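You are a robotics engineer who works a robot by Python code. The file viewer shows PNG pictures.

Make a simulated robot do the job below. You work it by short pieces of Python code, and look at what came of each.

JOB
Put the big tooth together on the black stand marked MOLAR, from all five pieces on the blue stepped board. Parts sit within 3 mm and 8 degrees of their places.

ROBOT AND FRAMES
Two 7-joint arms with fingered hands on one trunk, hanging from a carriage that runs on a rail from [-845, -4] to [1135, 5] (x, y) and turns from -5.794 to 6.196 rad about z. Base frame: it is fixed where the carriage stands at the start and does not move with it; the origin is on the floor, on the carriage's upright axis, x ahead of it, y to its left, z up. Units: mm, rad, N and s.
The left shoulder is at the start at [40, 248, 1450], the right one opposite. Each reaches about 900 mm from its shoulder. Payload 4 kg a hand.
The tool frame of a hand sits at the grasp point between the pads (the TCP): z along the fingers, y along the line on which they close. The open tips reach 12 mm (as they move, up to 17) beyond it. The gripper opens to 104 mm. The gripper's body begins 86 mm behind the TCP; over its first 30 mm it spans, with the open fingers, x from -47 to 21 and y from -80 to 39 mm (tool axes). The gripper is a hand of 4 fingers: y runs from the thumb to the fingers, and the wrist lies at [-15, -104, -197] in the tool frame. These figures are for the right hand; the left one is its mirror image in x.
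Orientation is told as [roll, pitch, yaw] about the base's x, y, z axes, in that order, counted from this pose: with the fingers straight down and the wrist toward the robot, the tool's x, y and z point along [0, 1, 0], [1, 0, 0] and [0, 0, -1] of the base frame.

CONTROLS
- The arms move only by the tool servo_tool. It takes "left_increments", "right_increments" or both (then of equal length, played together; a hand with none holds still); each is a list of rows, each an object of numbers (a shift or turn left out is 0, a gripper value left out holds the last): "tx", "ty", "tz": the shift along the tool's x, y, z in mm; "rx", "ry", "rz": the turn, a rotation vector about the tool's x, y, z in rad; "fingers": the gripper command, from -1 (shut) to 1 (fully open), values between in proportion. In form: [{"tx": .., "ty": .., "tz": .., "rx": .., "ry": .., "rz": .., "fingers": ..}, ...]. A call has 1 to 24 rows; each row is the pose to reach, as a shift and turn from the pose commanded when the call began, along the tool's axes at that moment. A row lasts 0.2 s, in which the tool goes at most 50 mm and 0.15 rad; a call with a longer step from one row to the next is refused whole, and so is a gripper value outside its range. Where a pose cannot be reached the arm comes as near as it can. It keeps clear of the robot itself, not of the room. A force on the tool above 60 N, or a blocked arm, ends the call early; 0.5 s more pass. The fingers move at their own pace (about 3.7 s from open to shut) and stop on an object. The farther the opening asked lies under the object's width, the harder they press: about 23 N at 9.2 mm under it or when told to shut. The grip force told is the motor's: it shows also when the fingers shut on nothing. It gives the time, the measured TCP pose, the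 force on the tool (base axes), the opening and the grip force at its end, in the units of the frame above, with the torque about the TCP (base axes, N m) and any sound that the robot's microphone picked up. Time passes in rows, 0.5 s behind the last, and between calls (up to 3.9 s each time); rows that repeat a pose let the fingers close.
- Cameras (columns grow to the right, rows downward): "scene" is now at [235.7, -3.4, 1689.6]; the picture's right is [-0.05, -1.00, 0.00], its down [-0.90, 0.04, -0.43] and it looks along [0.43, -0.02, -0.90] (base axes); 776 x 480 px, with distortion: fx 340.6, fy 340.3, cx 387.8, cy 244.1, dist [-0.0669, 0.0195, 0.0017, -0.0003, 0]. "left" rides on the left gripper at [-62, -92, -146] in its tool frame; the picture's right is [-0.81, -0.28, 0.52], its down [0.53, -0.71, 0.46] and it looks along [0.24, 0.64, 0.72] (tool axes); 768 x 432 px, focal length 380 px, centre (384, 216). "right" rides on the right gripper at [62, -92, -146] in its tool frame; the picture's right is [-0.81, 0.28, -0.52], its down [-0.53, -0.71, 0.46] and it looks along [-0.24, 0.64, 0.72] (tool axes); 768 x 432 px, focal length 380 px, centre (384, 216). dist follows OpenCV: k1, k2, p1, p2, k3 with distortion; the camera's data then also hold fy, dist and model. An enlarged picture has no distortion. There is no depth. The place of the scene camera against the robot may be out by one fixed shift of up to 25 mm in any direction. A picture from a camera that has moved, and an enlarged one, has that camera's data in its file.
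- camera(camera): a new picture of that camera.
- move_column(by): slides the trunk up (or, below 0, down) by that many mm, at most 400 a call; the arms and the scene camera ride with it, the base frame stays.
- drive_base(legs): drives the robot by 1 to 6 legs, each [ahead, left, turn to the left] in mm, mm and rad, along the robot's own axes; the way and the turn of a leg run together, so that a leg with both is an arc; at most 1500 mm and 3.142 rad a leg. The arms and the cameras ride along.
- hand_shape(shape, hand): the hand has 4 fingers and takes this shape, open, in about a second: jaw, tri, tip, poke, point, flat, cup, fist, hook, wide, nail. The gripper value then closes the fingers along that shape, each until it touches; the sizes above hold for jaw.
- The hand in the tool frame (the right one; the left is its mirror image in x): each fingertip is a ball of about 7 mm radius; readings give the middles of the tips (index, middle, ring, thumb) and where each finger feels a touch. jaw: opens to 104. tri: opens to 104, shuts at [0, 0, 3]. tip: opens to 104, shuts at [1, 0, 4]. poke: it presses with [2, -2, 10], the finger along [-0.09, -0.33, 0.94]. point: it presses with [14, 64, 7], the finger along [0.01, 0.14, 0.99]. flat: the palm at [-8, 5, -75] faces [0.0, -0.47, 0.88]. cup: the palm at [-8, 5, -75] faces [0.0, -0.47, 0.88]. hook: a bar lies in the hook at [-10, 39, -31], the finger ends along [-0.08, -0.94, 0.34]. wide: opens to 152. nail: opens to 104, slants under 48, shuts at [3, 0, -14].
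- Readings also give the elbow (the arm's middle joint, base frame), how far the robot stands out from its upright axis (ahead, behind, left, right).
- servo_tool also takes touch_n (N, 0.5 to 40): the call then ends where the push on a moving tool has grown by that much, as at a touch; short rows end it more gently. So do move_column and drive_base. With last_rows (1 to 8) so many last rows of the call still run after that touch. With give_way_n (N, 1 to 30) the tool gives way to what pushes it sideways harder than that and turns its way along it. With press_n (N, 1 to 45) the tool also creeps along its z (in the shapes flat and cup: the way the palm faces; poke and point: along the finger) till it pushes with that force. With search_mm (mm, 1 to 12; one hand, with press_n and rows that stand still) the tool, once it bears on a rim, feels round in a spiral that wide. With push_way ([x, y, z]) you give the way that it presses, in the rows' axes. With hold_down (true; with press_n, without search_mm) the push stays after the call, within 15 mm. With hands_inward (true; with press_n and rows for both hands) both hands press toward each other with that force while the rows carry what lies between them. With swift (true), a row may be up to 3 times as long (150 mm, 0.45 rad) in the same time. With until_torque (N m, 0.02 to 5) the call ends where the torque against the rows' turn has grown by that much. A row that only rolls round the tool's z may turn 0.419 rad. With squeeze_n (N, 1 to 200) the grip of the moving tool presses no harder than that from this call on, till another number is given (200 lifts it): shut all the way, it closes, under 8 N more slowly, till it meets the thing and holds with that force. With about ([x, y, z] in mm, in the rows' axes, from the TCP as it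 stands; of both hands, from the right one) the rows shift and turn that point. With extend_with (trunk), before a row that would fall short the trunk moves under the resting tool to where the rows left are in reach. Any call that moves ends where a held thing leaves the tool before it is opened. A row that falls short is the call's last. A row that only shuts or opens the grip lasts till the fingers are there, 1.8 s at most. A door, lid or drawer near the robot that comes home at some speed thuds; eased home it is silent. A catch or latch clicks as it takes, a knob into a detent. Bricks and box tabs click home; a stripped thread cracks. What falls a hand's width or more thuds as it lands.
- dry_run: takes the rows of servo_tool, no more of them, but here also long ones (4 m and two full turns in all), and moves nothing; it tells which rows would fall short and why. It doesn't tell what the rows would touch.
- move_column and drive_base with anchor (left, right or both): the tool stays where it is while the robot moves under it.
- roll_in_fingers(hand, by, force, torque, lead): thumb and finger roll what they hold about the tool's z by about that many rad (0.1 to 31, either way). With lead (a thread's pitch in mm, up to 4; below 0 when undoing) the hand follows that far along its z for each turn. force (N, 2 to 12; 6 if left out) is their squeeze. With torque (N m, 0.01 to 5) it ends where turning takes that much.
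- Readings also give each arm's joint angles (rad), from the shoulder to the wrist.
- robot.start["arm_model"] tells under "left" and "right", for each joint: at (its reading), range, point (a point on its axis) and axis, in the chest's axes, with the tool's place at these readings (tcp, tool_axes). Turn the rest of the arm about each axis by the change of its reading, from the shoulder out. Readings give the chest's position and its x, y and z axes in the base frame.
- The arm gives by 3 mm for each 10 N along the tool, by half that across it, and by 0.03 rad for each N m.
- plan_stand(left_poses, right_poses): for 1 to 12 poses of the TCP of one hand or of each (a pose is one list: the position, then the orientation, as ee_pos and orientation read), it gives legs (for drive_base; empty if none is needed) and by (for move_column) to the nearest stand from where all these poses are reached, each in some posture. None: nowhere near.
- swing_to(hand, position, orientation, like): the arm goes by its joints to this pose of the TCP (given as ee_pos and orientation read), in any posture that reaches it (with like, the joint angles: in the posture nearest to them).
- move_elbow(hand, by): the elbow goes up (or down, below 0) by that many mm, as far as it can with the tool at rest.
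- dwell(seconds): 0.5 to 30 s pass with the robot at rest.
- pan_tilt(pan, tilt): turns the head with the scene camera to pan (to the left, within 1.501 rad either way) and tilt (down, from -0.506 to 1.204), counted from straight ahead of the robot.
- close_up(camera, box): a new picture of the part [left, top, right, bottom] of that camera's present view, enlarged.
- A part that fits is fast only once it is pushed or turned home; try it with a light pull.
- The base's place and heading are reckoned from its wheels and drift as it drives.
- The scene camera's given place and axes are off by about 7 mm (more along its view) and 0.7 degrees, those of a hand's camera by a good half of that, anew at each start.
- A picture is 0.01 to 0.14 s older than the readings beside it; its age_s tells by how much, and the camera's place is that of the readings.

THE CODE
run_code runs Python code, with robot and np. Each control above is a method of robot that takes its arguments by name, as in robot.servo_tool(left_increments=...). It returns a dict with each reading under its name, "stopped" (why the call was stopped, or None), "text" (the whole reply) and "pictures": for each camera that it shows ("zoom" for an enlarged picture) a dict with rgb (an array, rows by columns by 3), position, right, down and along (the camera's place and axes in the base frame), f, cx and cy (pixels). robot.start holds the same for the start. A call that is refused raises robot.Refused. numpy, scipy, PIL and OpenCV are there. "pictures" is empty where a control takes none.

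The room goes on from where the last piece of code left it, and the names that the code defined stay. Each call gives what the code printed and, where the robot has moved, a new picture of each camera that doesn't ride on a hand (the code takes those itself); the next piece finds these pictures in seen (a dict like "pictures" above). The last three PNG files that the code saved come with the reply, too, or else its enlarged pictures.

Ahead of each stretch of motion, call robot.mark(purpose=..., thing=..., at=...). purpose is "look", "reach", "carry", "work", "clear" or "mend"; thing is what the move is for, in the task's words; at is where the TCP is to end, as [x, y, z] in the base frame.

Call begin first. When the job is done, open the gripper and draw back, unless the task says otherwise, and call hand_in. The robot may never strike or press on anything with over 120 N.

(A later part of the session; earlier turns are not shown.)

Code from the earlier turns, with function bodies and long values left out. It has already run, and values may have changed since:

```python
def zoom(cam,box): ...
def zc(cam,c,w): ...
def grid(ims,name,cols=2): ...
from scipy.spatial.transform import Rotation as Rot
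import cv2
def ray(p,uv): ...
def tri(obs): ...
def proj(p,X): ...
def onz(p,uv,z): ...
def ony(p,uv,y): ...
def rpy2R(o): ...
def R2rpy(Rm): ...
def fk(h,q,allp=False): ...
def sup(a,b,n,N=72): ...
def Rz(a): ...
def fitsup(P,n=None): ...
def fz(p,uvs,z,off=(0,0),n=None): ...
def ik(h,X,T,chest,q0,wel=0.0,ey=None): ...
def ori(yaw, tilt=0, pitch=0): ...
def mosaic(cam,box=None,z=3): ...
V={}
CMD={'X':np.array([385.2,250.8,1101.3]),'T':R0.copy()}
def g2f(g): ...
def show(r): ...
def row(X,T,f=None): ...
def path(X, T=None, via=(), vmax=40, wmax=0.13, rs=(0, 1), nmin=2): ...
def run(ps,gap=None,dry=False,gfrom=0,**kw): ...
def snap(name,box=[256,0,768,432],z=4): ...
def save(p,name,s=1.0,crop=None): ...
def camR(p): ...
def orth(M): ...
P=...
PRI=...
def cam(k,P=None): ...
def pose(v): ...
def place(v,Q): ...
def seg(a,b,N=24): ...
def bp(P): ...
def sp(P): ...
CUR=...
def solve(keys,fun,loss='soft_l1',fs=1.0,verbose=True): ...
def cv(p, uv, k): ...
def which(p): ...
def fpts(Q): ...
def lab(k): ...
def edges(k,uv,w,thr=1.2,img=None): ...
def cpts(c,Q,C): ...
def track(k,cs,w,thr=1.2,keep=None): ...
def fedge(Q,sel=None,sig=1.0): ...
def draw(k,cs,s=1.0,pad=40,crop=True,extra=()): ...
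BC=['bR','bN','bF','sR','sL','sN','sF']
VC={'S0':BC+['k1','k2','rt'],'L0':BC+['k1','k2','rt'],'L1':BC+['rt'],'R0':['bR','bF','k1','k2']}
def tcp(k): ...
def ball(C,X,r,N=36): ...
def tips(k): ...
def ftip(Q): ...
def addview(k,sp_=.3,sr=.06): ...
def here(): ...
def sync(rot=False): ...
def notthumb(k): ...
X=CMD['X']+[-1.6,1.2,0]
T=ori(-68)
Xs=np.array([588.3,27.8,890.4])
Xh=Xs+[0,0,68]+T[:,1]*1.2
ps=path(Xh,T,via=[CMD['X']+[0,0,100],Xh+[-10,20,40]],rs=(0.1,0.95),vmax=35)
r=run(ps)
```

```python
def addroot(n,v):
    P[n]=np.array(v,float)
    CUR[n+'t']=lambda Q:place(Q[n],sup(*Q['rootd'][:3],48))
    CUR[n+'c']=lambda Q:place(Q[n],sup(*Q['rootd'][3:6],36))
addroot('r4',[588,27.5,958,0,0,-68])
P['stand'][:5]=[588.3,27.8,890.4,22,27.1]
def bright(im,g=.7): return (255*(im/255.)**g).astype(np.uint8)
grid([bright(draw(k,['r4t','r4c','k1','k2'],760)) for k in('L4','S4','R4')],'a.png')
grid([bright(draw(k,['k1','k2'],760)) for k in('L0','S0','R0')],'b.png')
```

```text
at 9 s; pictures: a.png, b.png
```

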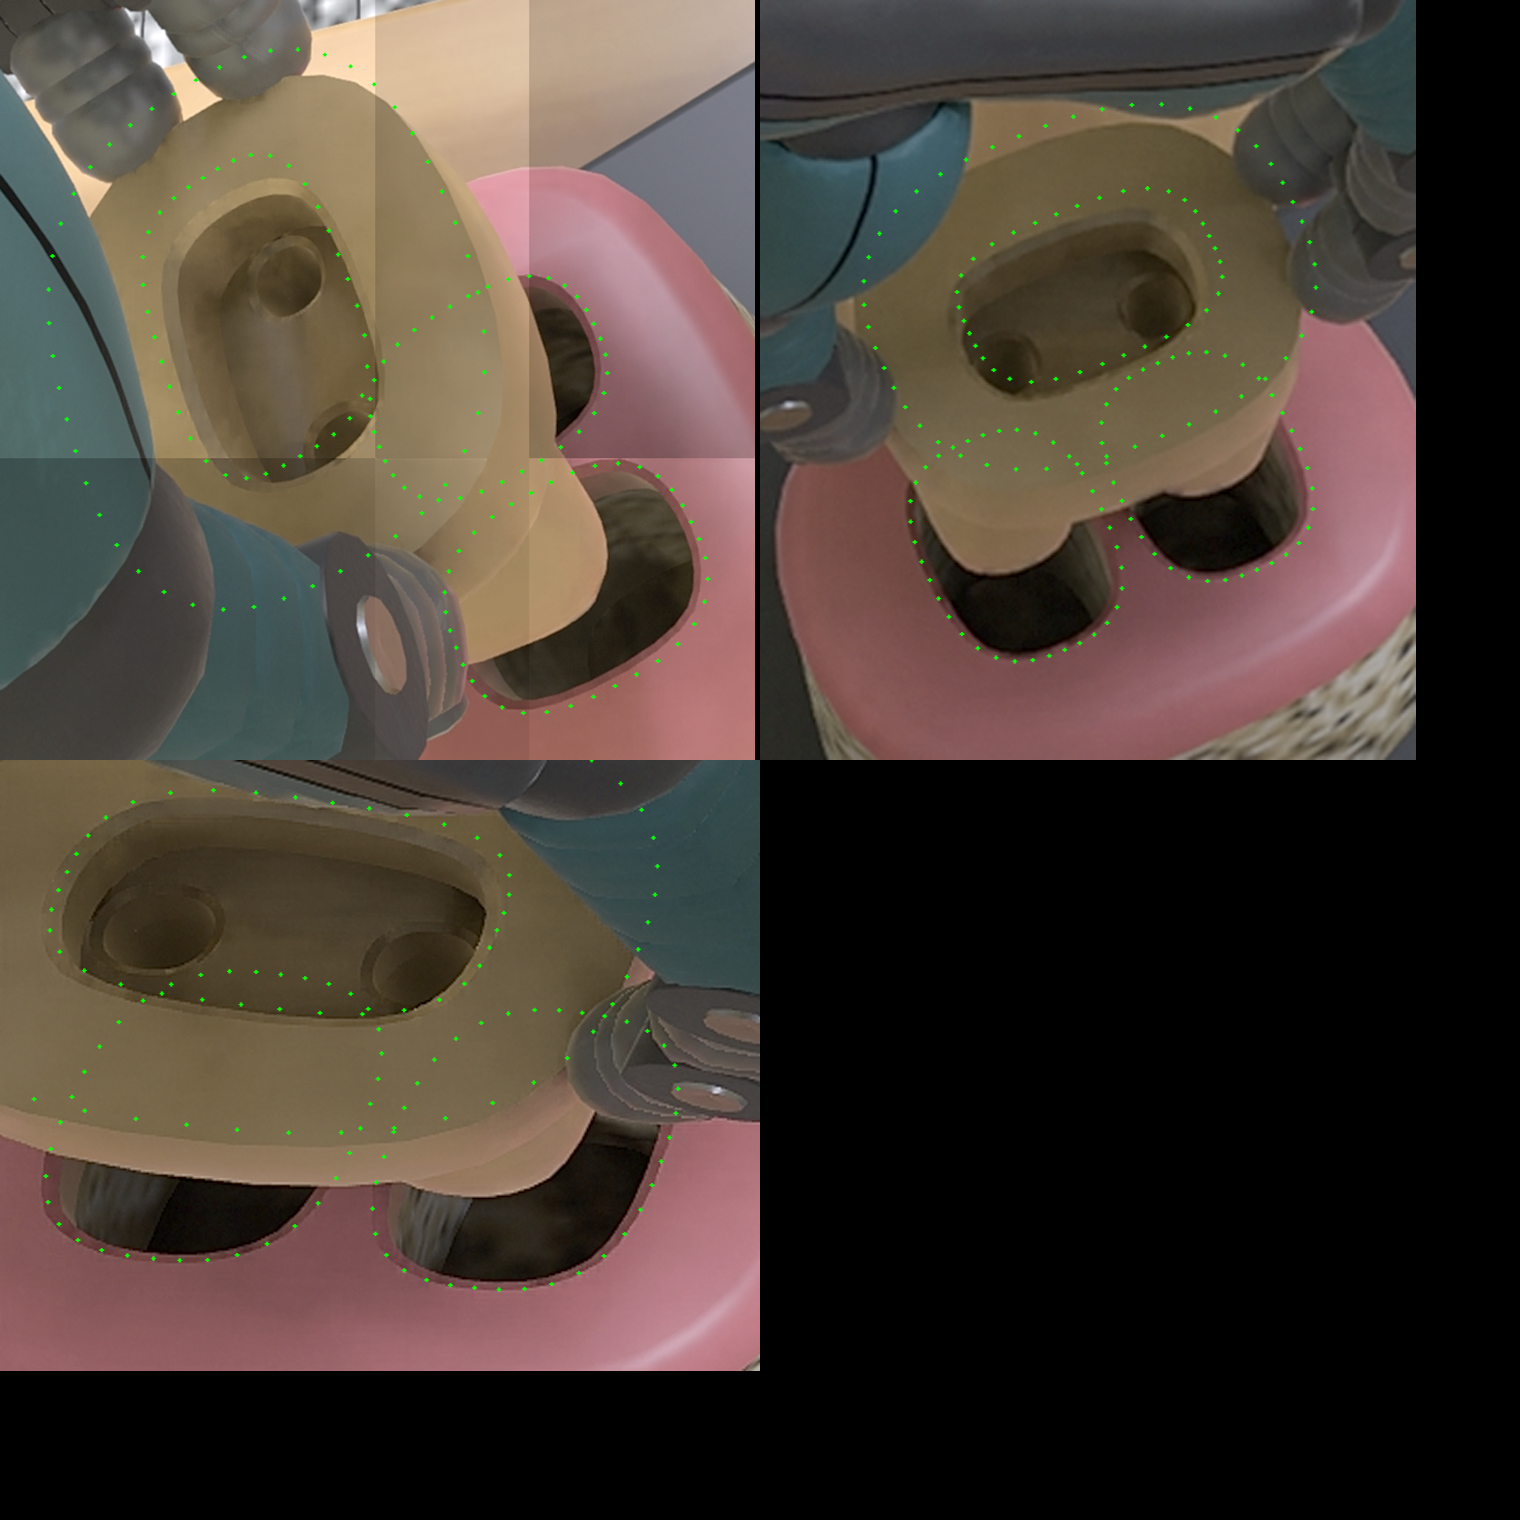

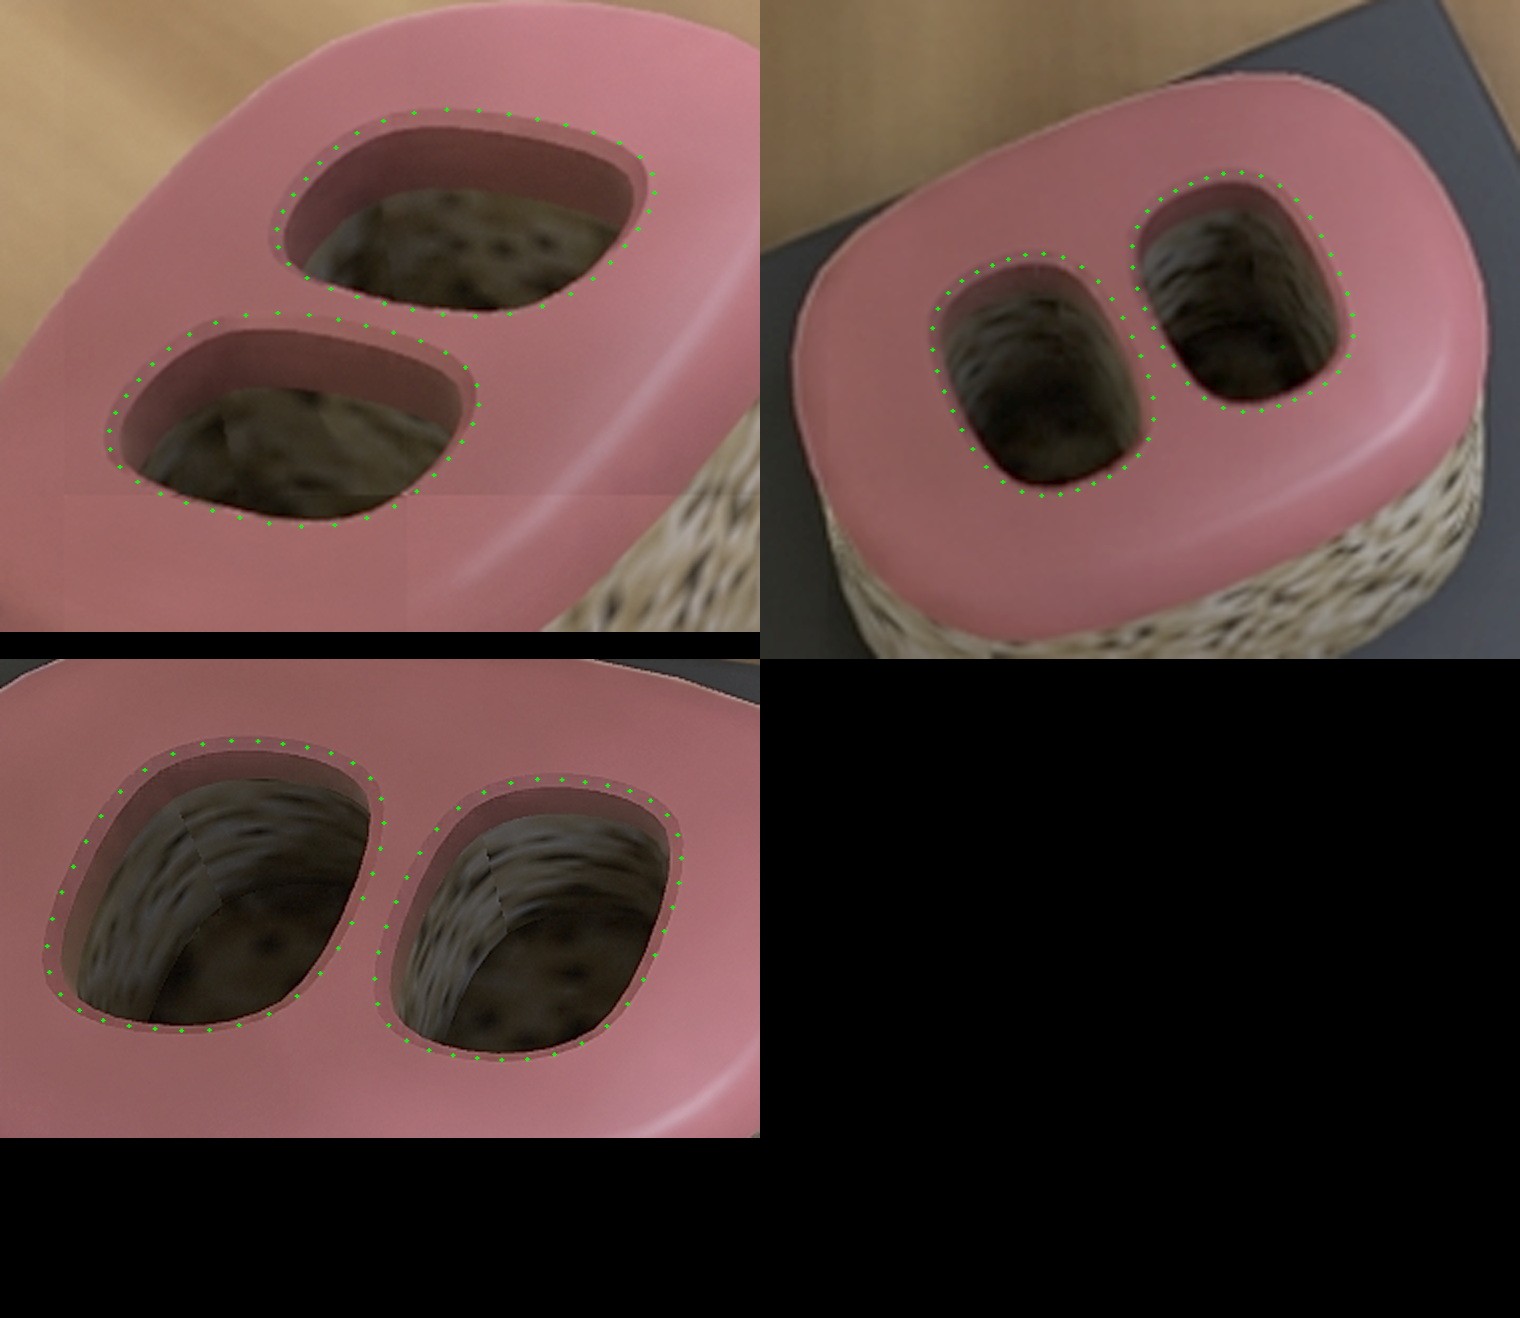

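```python
CUR['k1']=lambda P:place(sp(P),sup(*P['stand'][5:8],36)+[0,P['stand'][4]/2,-1.2])
CUR['k2']=lambda P:place(sp(P),sup(*P['stand'][5:8],36)-[0,P['stand'][4]/2,1.2])
P['stand'][5:7]=[15.1,11.1];P['rootd'][3:]=[14.8,9.4,3.0];PRI['rootd'][0][3:]=[14.8,9.4,3.0]
CUR['rc']=lambda P:place(P['root'],sup(*P['rootd'][3:6],36)-[0,0,1.2])
def addroot(n,v):
    P[n]=np.array(v,float)
    CUR[n+'t']=lambda Q:place(Q[n],sup(*Q['rootd'][:3],48))
    CUR[n+'c']=lambda Q:place(Q[n],sup(*Q['rootd'][3:6],36)-[0,0,1.2])
addroot('r4',[588,28.5,953,0,0,-68])
for w in (10,6,4,3):
    for k in('L4','S4','R4'): track(k,['r4t','r4c'],w,thr=.6,keep=notthumb(k))
    solve(['r4'],lambda Q:fedge(Q,lambda k,c:c[:2]=='r4'),loss='cauchy',verbose=w==3)
for w in (4,3):
    for k in('L0','S0','R0'): track(k,['k1','k2'],w,thr=1.5)
    for k in('L4',): track(k,['k1','k2'],w,thr=5)
    for k in('L0','L1','L2','S0'): track(k,['rc'],w)
    for k in('L4','S4','R4'): track(k,['r4t','r4c'],w,thr=.6,keep=notthumb(k))
    solve(['cL','cS','cR','vL0','vL1','vL2','vL4','board','step','root','rootd','stand','r4'],lambda Q:fedge(Q,sig=.7)+ftip(Q)+[Q['root'][3:5]*10],loss='cauchy',verbose=w<4)
print('root tips',place(P['r4'],[[13.5,0,-58],[-13.5,0,-58],[0,0,-58]]))
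ex=[place(P['r4'],sup(8,11,2.6,30)+[s*13.5,0,-56]) for s in(-1,1)]
grid([bright(draw(k,['r4t','r4c','k1','k2'],760,extra=ex)) for k in('L4','S4','R4')],'a.png')
```

```text
rms 0.81 141
  r4 [587.58  28.39 954.92   2.42   2.09 -67.45] +- [0.04 0.03 0.07 0.27 0.17 0.32]
rms 0.57 1192
  cL [-2.69  2.27  6.95  1.    0.19  0.74] +- [0.51 0.49 0.99 0.08 0.08 0.11]
  cS [-7.62 -1.27 -5.29  0.47  0.42  0.18] +- [1.2  1.14 1.63 0.08 0.09 0.11]
  cR [-0.5   4.56 -1.87  0.2   0.62  0.46] +- [0.99 0.74 1.1  0.09 0.11 0.12]
  vL0 [0.11 1.24 0.53 0.09 0.14 0.17] +- [0.47 0.45 0.51 0.06 0.06 0.06]
  vL1 [ 1.14 -0.1   0.8   0.08  0.34  0.18] +- [0.37 0.4  0.4  0.07 0.06 0.06]
  vL2 [ 1.44 -0.34 -0.5   0.05  0.25  0.11] +- [0.38 0.41 0.46 0.07 0.07 0.07]
  vL4 [-0.61  0.29 -0.24 -0.01 -0.17 -0.  ] +- [0.44 0.46 0.39 0.09 0.08 0.09]
  board [568.12 157.05 823.2   -0.23 262.49 169.  ] +- [0.81 0.47 1.49 0.12 0.77 0.1 ]
  step [ 14.57 105.86  44.97 231.67  60.21] +- [0.18 0.3  0.28 0.67 0.17]
  root [474.97 249.34 877.24  -0.02   0.02  12.85] +- [0.7  0.57 1.35 0.09 0.09 0.19]
  rootd [27.05 22.13  2.58 14.81  9.35  2.91] +- [0.08 0.07 0.01 0.05 0.03 0.03]
  stand [589.44  26.89 888.83  22.08  27.13  15.32  10.89   2.75] +- [0.79 0.53 1.37 0.15 0.08 0.05 0.04 0.03]
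  r4 [588.07  27.5  953.09   2.14   1.52 -68.04] +- [0.76 0.52 1.23 0.25 0.23 0.28]
root tips [[594.55  17.22 894.8 ]
 [584.45  42.25 895.51]
 [589.5   29.73 895.16]]
at 9 s; pictures: a.png
```

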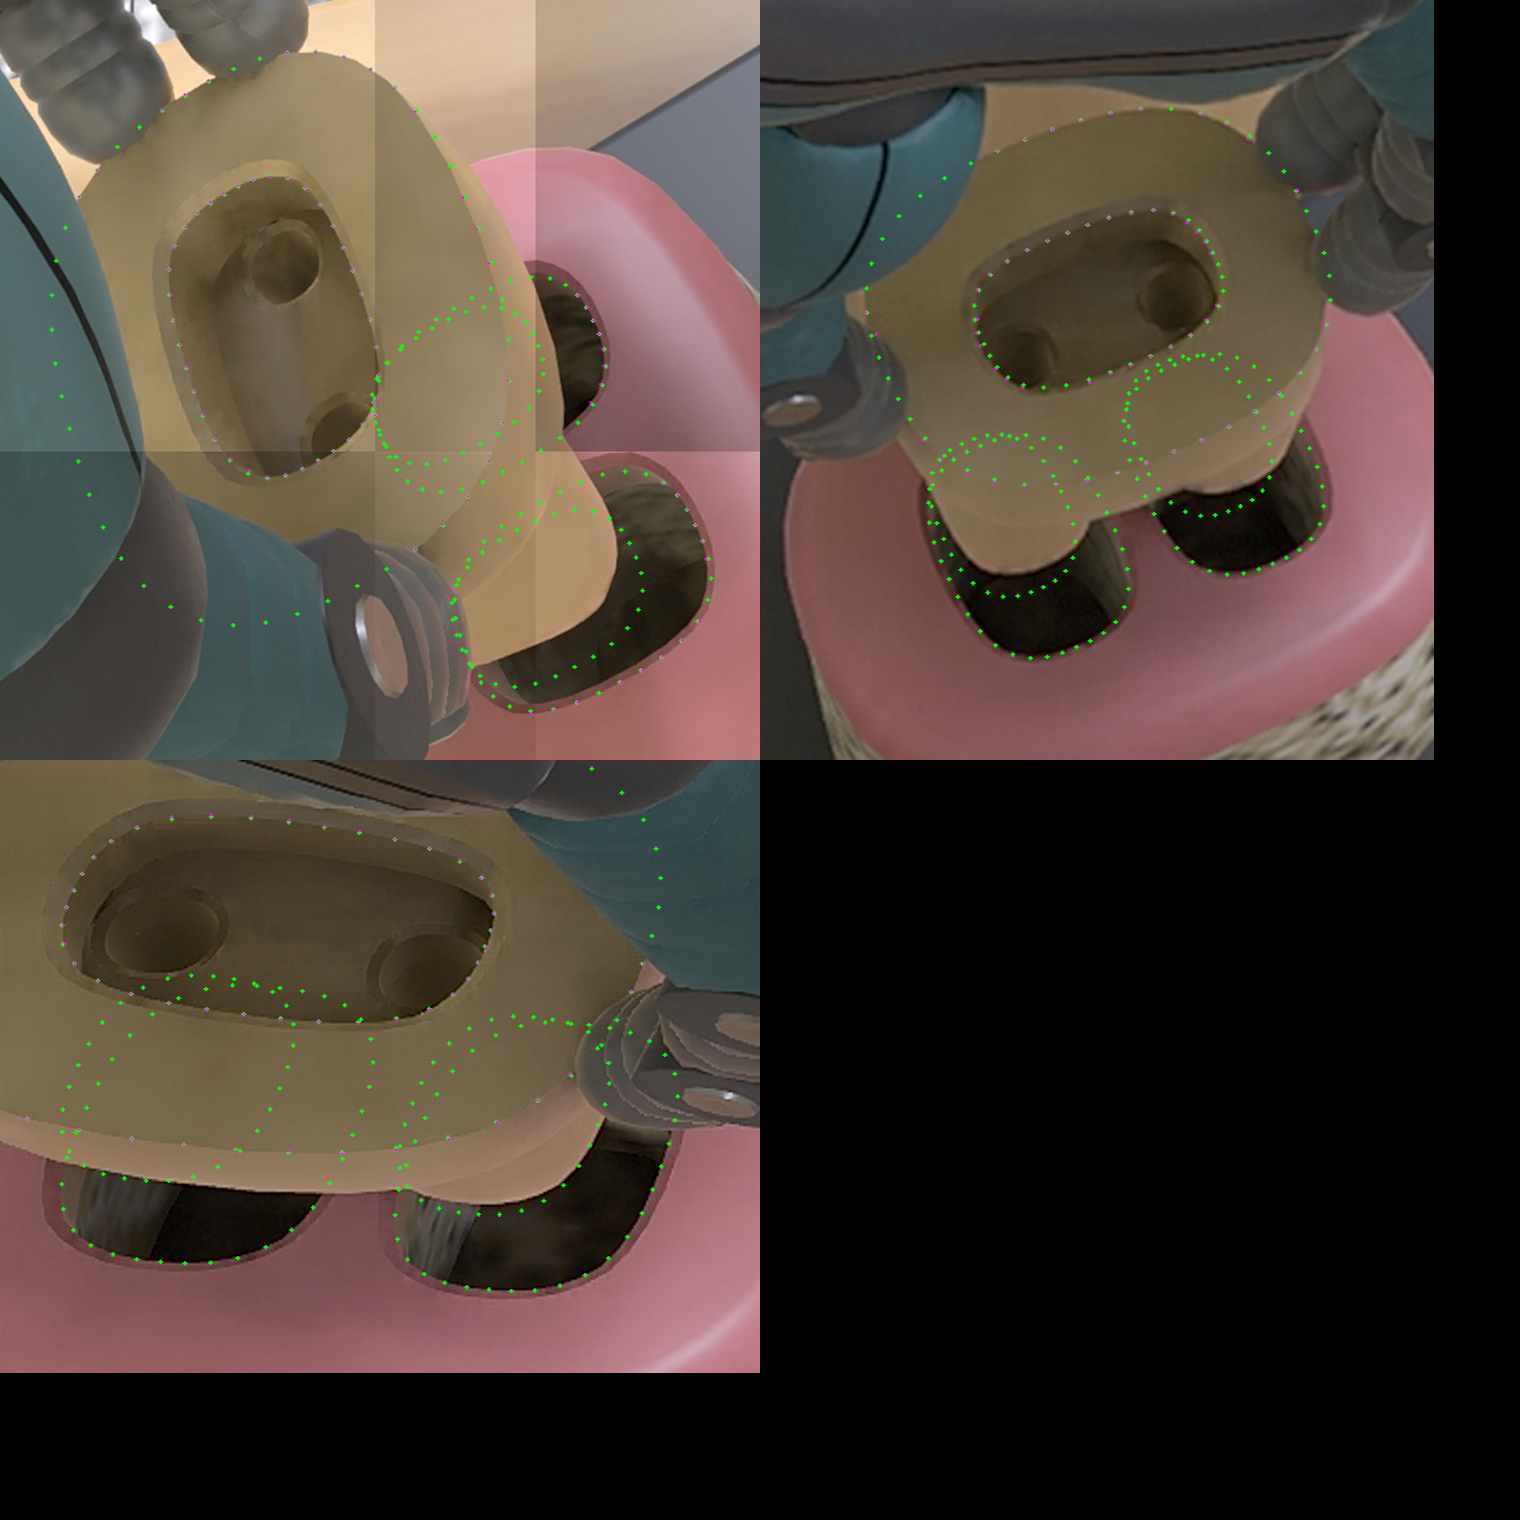

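```python
Xr,Rr=pose(P['r4']);Rd=Rz(np.radians(P['stand'][3]-90))
w=Rot.from_matrix(Rd@Rr.T).as_rotvec()*0.7;dR=Rot.from_rotvec(w).as_matrix()
Xn,Tn=tcp('L4')
d=np.r_[P['stand'][:2],Xr[2]]+dR@(Xn-Xr)-Xn+[-0.2,-0.4,0]
print(d,np.degrees(w))
T=dR@CMD['T'];X=CMD['X']+d
ps=[(X-[0,0,z],T) for z in (1,4,9,14,19,24,29,34,39,43,46,48,50,51.5,53,54.5,56)]
r=run(ps,touch_n=4)
sync()
snap('L5',[256,108,640,432],4);addview('L5',.5,.1)
V['S5']=zc('scene',(372,258),100);V['R5']=zoom('right',[0,240,200,352])
save(V['L5'],'a.png',0.7);grid([V['S5'],V['R5']],'b.png')
```

```text
[ 1.27 -0.85  0.01] [-1.55  0.99  0.08]
t 12.4 stopped: stopped in row 14 (left hand): the force on the tool changed by as much as was asked; the commanded pose now lies on the row's line, as far along as the tool got
 pos [589.5, 26.6, 911.6] meas-cmd [-0.52  0.76  9.19] rot err deg [-0.14  0.12  0.  ]
 F [-1.1, 0.4, 1.5] M [0.03, -0.01, 0.03] gap 47.0 grip 12.0 tips [[-8.1, 30.7, 4.3], [9.1, 30.3, 4.2], [24.3, -4.1, -65.6], [0.0, -33.9, 2.9]]
 q [0.637, 0.091, -0.651, 0.86, 1.016, -0.958, -0.995] elbow [253.9, 261.4, 1204.1] out [666.0, 94.0, 338.0, 412.0] chest [-0.4, -0.1, 1450.2]
 + left_touch [[-8.3, 24.2, 3.4], [8.7, 24.3, 3.8], None, [0.4, -28.2, 3.2]]
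 + left joints allow a turn about the tool's z of [0.349, -1.571]
 + stopped in row 14 (left hand) the force on the tool changed by as much as was asked; the commanded pose now lies on the row's line, as far along as the tool got
settled [589.95  24.8  912.05] minus cmd [ 0.45 -1.8   0.45] [ 0.06 -0.04 -0.13]
at 12 s; pictures: scene, a.png, b.png
```

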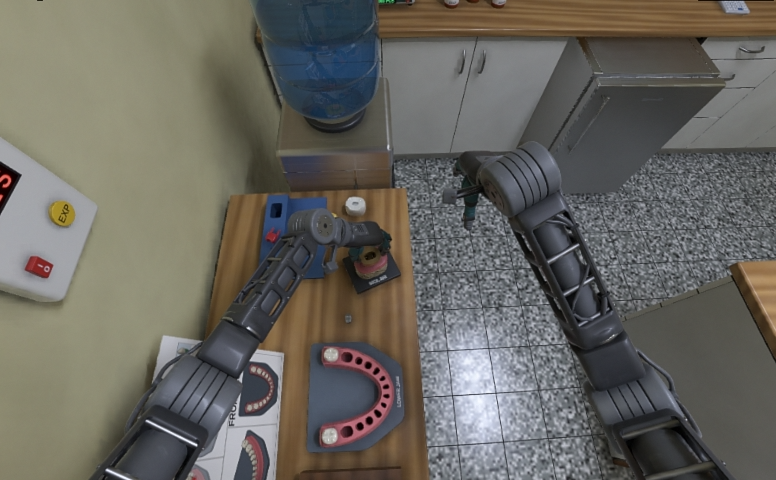

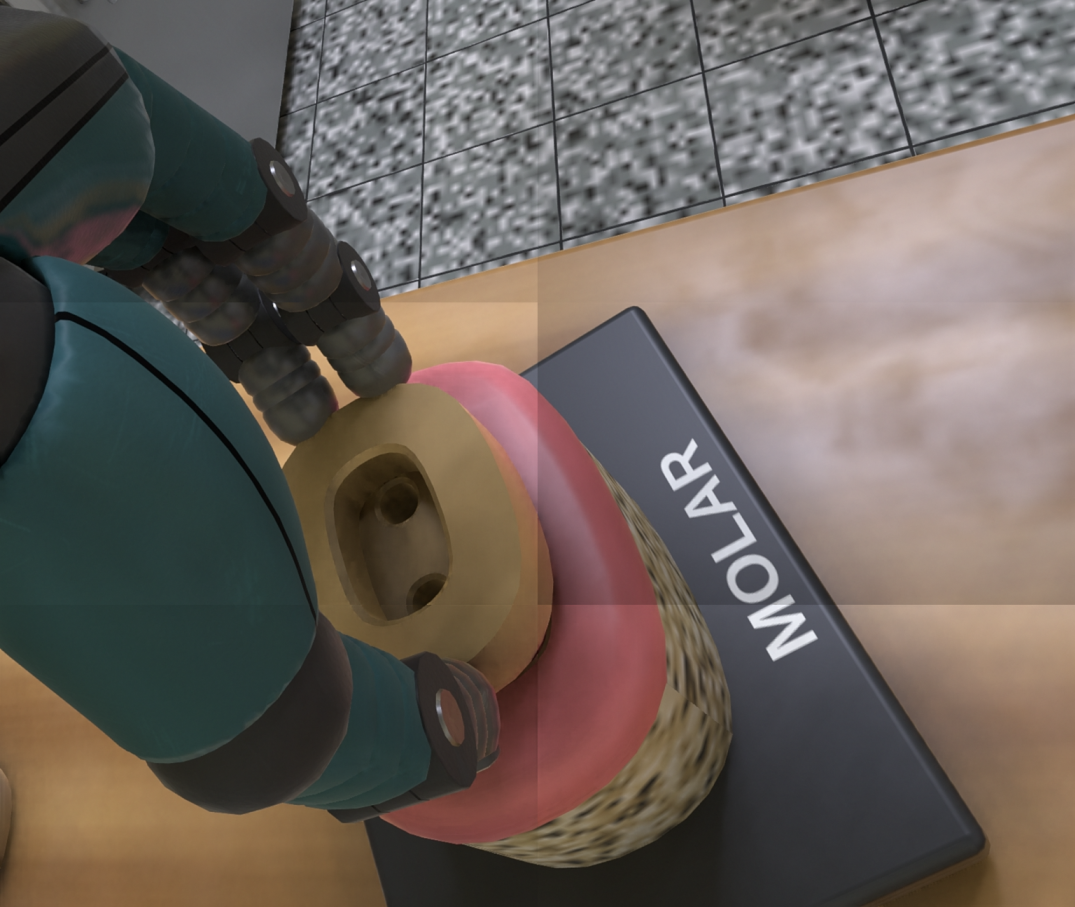

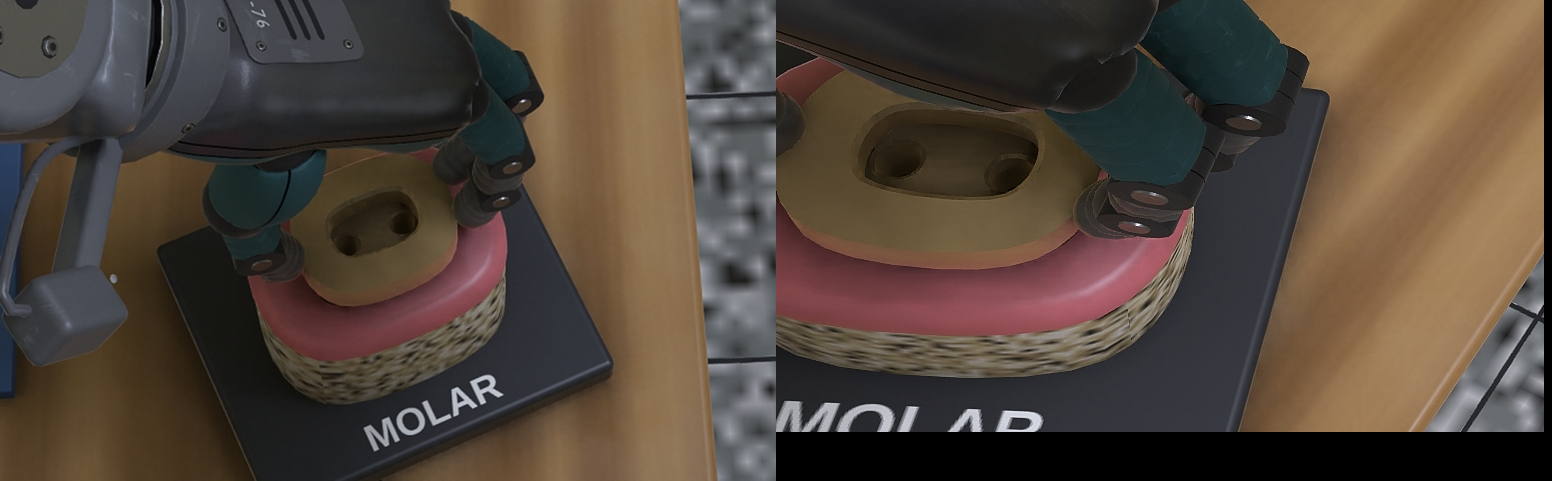

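```python
for k in('R0','R4','R5','S0','S4','S5'): print(k,V[k]['position'],V[k]['along'].tolist())
addroot('r5',[589.4,26.9,906,0,0,-68])
for w in (10,6,4,3):
    for k in('L5','S5','R5'): track(k,['r5t','r5c'],w,thr=.6,keep=notthumb(k))
    solve(['r5','vL5'],lambda Q:fedge(Q,lambda k,c:c[:2]=='r5'),loss='cauchy',verbose=w==3)
print(P['r5'][:3]-P['stand'][:3])
# neck's lower edge in the earlier views
P['neck']=np.array([26.5,21.6,14.])
for n in('root','r4','r5'): CUR['n_'+n]=(lambda n:lambda Q:place(Q[n],sup(Q['neck'][0],Q['neck'][1],2.6,60)-[0,0,Q['neck'][2]]))(n)
for w in(5,3):
    for k,n in [('L1','root'),('L2','root'),('L0','root'),('S0','root'),('L4','r4'),('R4','r4'),('L5','r5'),('R5','r5'),('S5','r5')]:
        C=cam(k);top=proj(C,place(P[n],sup(*P['rootd'][:3],48))).astype(np.float32)
        track(k,['n_'+n],w,thr=2,keep=lambda c,uv:np.array([cv2.pointPolygonTest(top,(float(u),float(v)),True)<-5 for u,v in uv])&notthumb(k)(c,uv))
    solve(['neck'],lambda Q:fedge(Q,lambda k,c:c[:2]=='n_'),loss='cauchy',verbose=w==3)
grid([bright(draw(k,['r5t','r5c','n_r5'],700)) for k in('L5','S5','R5')]+[draw('L1',['rt','n_root'],700)],'a.png')
```

```text
R0 [ 498.7  -96.  1310.1] [0.645, -0.2427, -0.7247]
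R4 [ 498.7  -96.  1310. ] [0.6449, -0.243, -0.7247]
R5 [ 498.7  -96.  1310. ] [0.6448, -0.2427, -0.7248]
S0 [ 235.7   -3.4 1689.6] [0.4318, -0.0196, -0.9018]
S4 [ 235.6   -3.4 1689.5] [0.4317, -0.0196, -0.9018]
S5 [ 235.7   -3.4 1689.5] [0.4317, -0.0196, -0.9018]
rms 0.59 184
  r5 [589.53  26.69 906.74  -0.29   0.94 -68.33] +- [0.07 0.06 0.21 0.27 0.23 0.31]
  vL5 [-0.47  1.17  0.81  0.1  -0.    0.04] +- [0.28 0.28 0.35 0.09 0.09 0.09]
[ 0.1  -0.19 17.91]
rms 0.63 127
  neck [26.94 22.01 13.16] +- [0.07 0.04 0.16]
at 12 s; pictures: a.png
```

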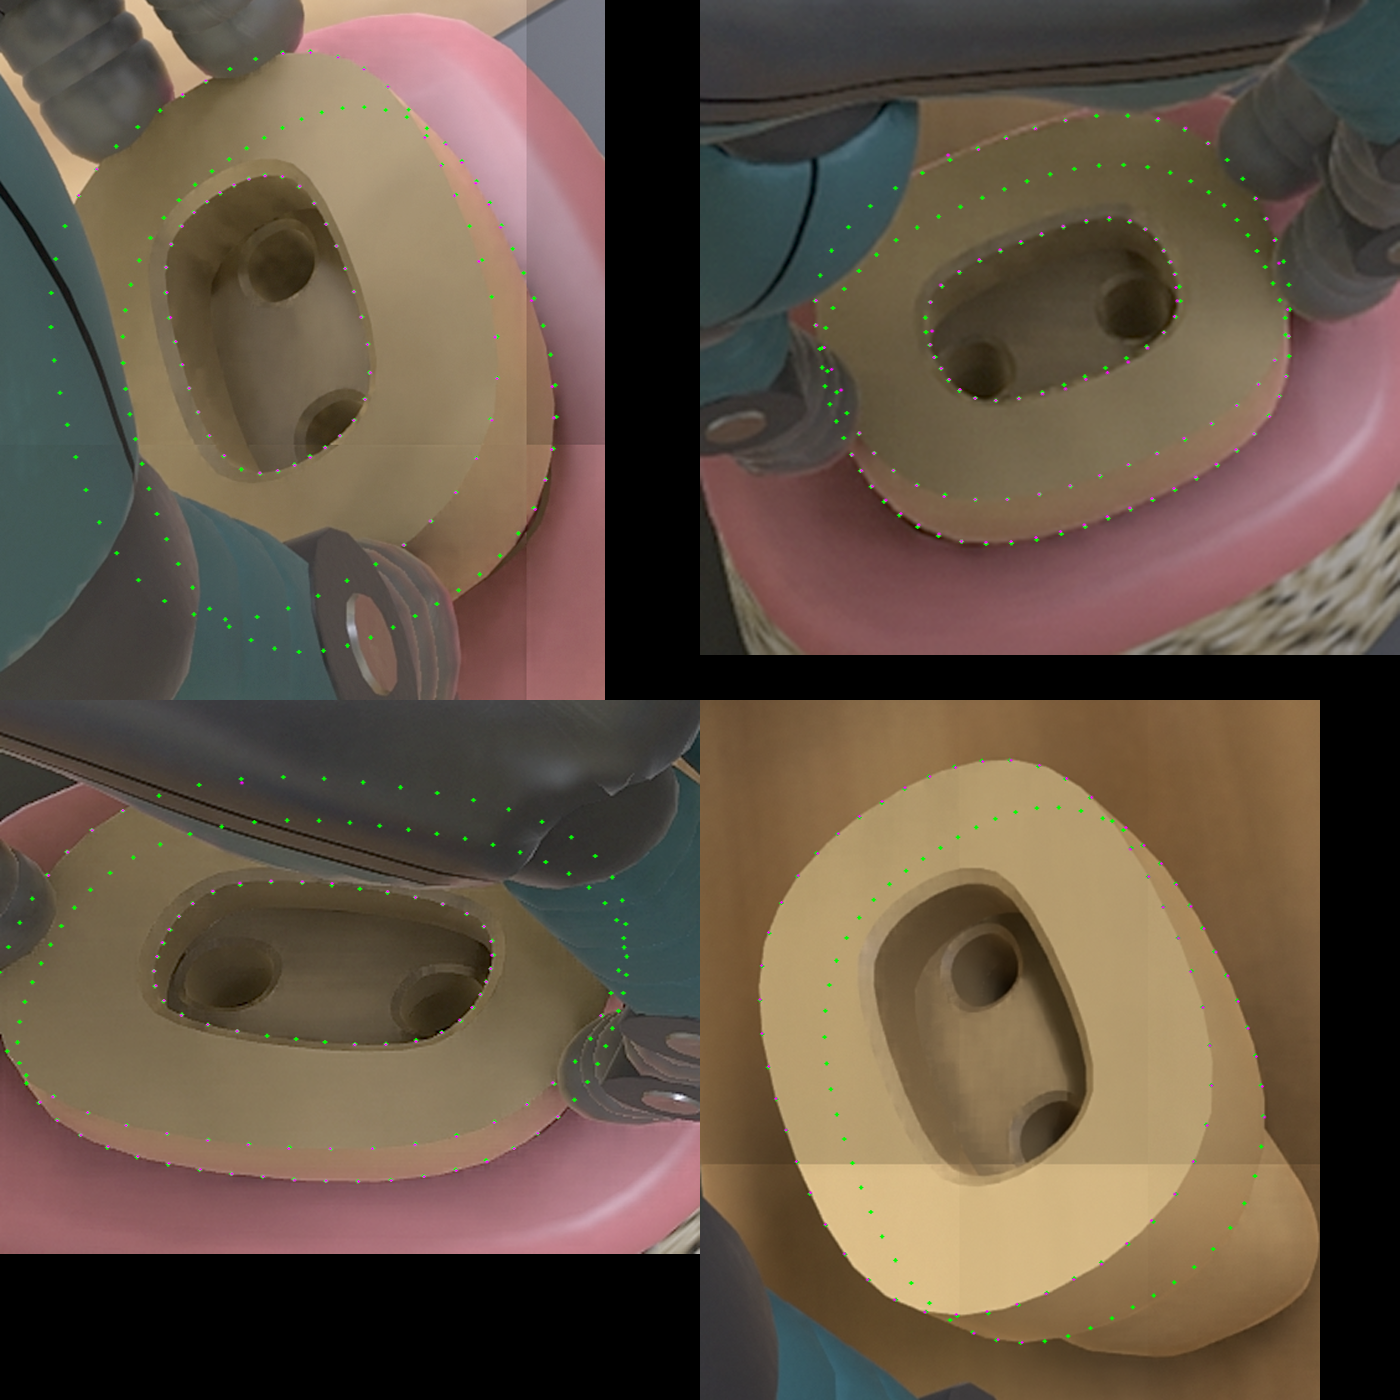

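```python
CMD['X']=np.array([X[0],X[1],911.9])
def run(ps,gap=None,dry=False,gfrom=0,**kw):
    rows=[row(X,T,None if (gap is None or i<gfrom) else g2f(gap)) for i,(X,T) in enumerate(ps)]
    if dry:
        print(len(rows),robot.dry_run(left_increments=rows)['text']);return
    X0=CMD['X'].copy()
    r=robot.servo_tool(left_increments=rows,**kw)
    CMD['X'],CMD['T']=ps[-1][0].copy(),ps[-1][1].copy()
    if r['stopped'] or 'press_n' in kw:
        Xa=(2*here()[0]+np.array(r['left_ee_pos']))/3
        if 'press_n' in kw:
            d=CMD['T']@np.array(kw.get('push_way',[0,0,1.]));d/=np.linalg.norm(d)
            CMD['X']=CMD['X']+d*(d@(Xa-CMD['X'])) if 'search_mm' not in kw and 'give_way_n' not in kw else Xa
        else:
            A=np.array([X0]+[p[0] for p in ps]);A=np.concatenate([np.linspace(a,b,50) for a,b in zip(A[:-1],A[1:])])
            CMD['X']=A[np.argmin(np.linalg.norm(A-Xa,axis=1))]
    show(r)
    return r
robot.mark(purpose='work',thing='press the root piece home in the stand',at=[590,26,907])
r=run([(CMD['X']-[0,0,z],CMD['T']) for z in (1.5,3,4.5,6,7,8,8,8)],touch_n=12)
sync()
def look3(i,box=[256,108,640,432]):
    snap(f'L{i}',box,4);addview(f'L{i}',.5,.1)
    V[f'S{i}']=zc('scene',(372,258),100);V[f'R{i}']=zoom('right',[0,240,200,352])
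look3(6)
addroot('r6',[589.4,26.9,904.5,0,0,-68])
for w in (12,8,4,3):
    for k in('L6','S6','R6'): track(k,['r6t','r6c'],w,thr=.6,keep=notthumb(k))
    solve(['r6','vL6'],lambda Q:fedge(Q,lambda k,c:c[:2]=='r6'),loss='cauchy',verbose=w==3)
print(P['r6'][:3]-P['stand'][:3])
grid([bright(draw(k,['r6t','r6c'],700,pad=120)) for k in('L6','S6','R6')],'a.png')
```

```text
t 14.1 stopped: None
 pos [591.2, 24.1, 910.2] meas-cmd [ 1.18 -1.74  6.3 ] rot err deg [-0.14  0.12 -0.05]
 F [-4.1, 1.7, 11.4] M [0.07, 0.06, 0.01] gap 47.9 grip 12.2 tips [[-9.3, 29.1, 3.3], [8.5, 29.1, 4.1], [24.3, -4.1, -65.6], [-0.9, -34.5, 2.5]]
 q [0.644, 0.082, -0.649, 0.838, 1.021, -0.953, -1.012] elbow [254.8, 254.8, 1208.3] out [666.0, 94.0, 335.0, 412.0] chest [-0.3, 0.0, 1450.3]
 + left_mean force [-4.25, 0.81, 11.88]
 + left_touch [[-9.0, 24.1, 3.3], [9.2, 23.2, 3.8], None, [-0.8, -29.5, 2.7]]
 + left joints allow a turn about the tool's z of [0.349, -1.571]
settled [593.65  24.4  910.94] minus cmd [ 3.62 -1.44  7.04] [-0.05 -0.08 -0.21]
rms 0.55 144
  r6 [589.68  26.65 906.82   0.5    0.13 -68.48] +- [0.07 0.06 0.21 0.37 0.3  0.38]
  vL6 [ 0.31 -0.49 -0.08 -0.04 -0.02 -0.01] +- [0.3  0.29 0.39 0.09 0.09 0.09]
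[ 0.25 -0.24 17.99]
at 14 s; pictures: scene, a.png
```

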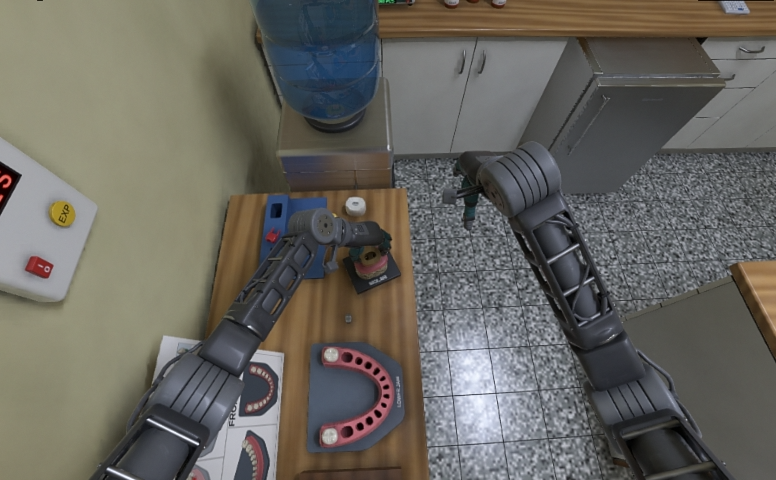

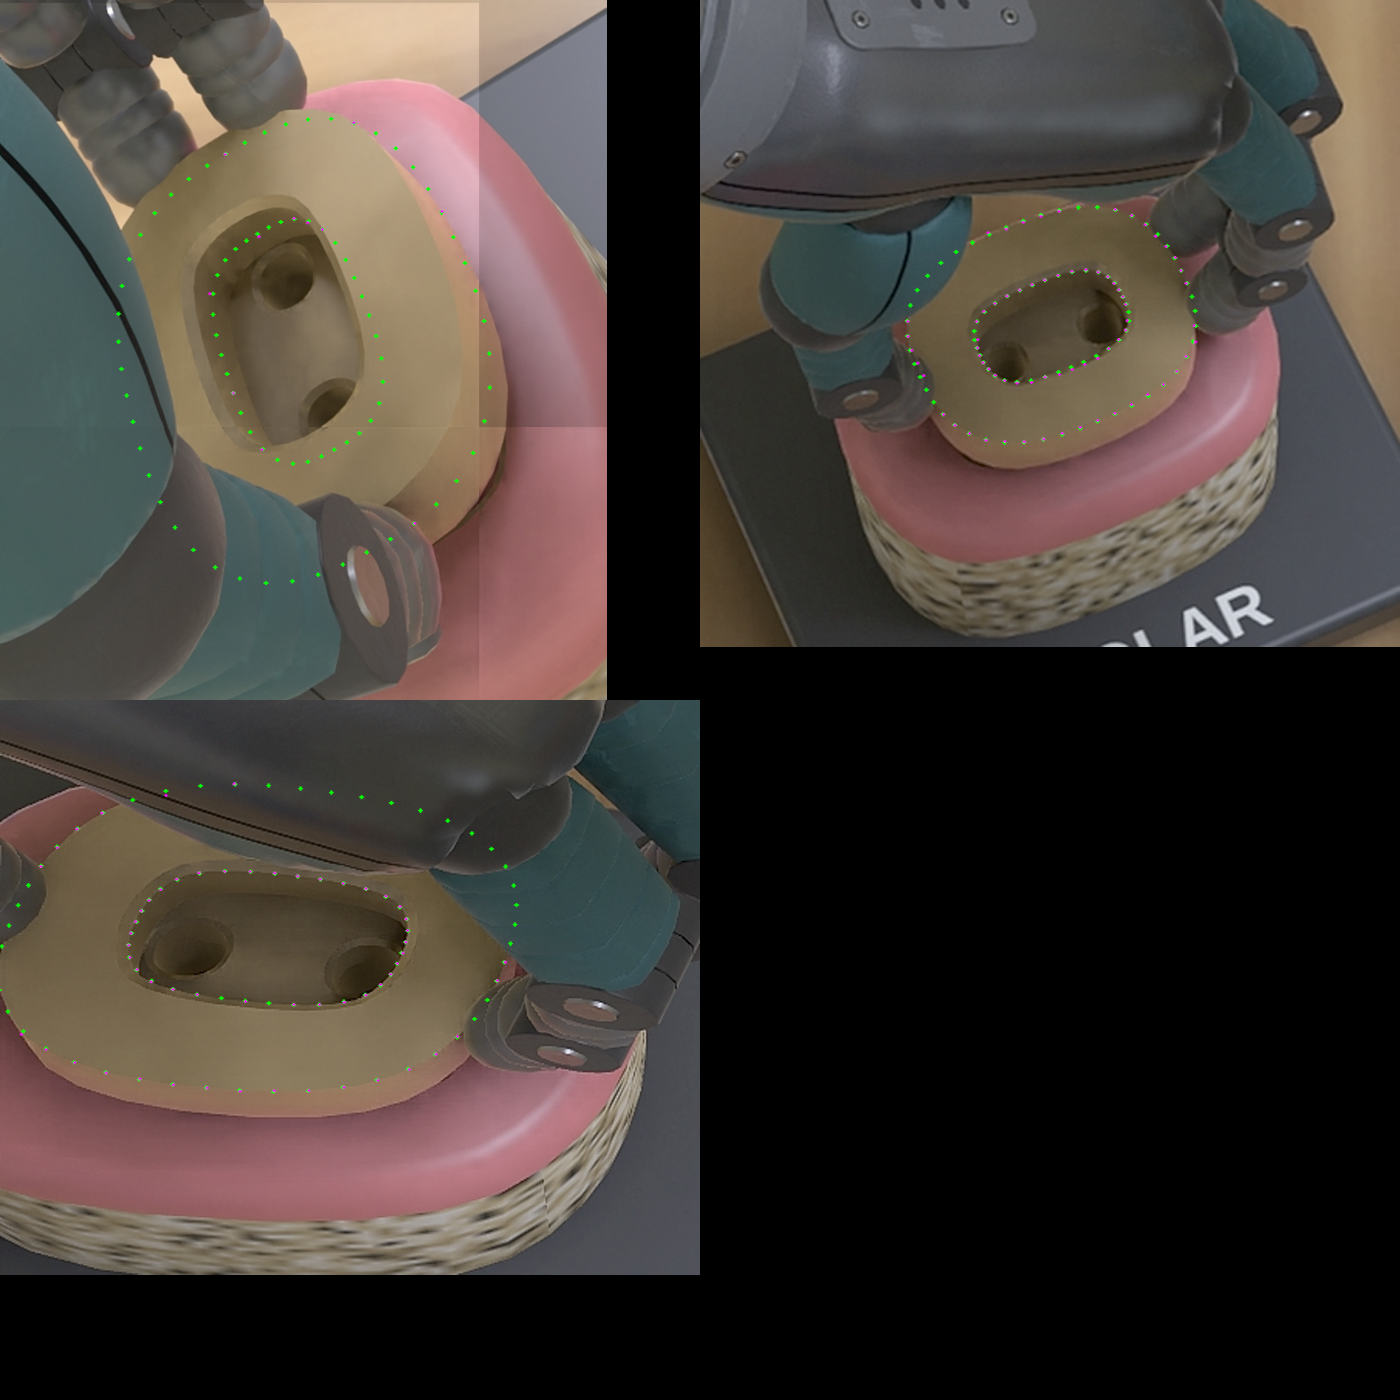

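```python
ims=[]
for k in('R0','S0'):
    for dz in (40,45):
        ex=[place(sp(P),sup(*P['stand'][5:8],36)+[0,s*P['stand'][4]/2,-dz]) for s in(-1,1)]
        ims.append(bright(draw(k,[],760,extra=ex,pad=50),.4))
grid(ims,'a.png')
ims=[]
for k,n in(('L1','root'),('L4','r4'),('S4','r4'),('L0','root')):
    ex=[place(P[n],sup(5.5,8,2.6,30)+[s*13.5,0,-57]) for s in(-1,1)]
    ims.append(bright(draw(k,[],700,extra=ex,pad=90),.8))
grid(ims,'b.png')
print(onz(cam('L1'),(1157,684),819),onz(cam('L1'),(1157,684),820),P['board'])
```

```text
[565.74 158.   819.  ] [565.02 158.04 820.  ] [568.12 157.05 823.2   -0.23 262.49 169.  ]
at 14 s; pictures: a.png, b.png
```

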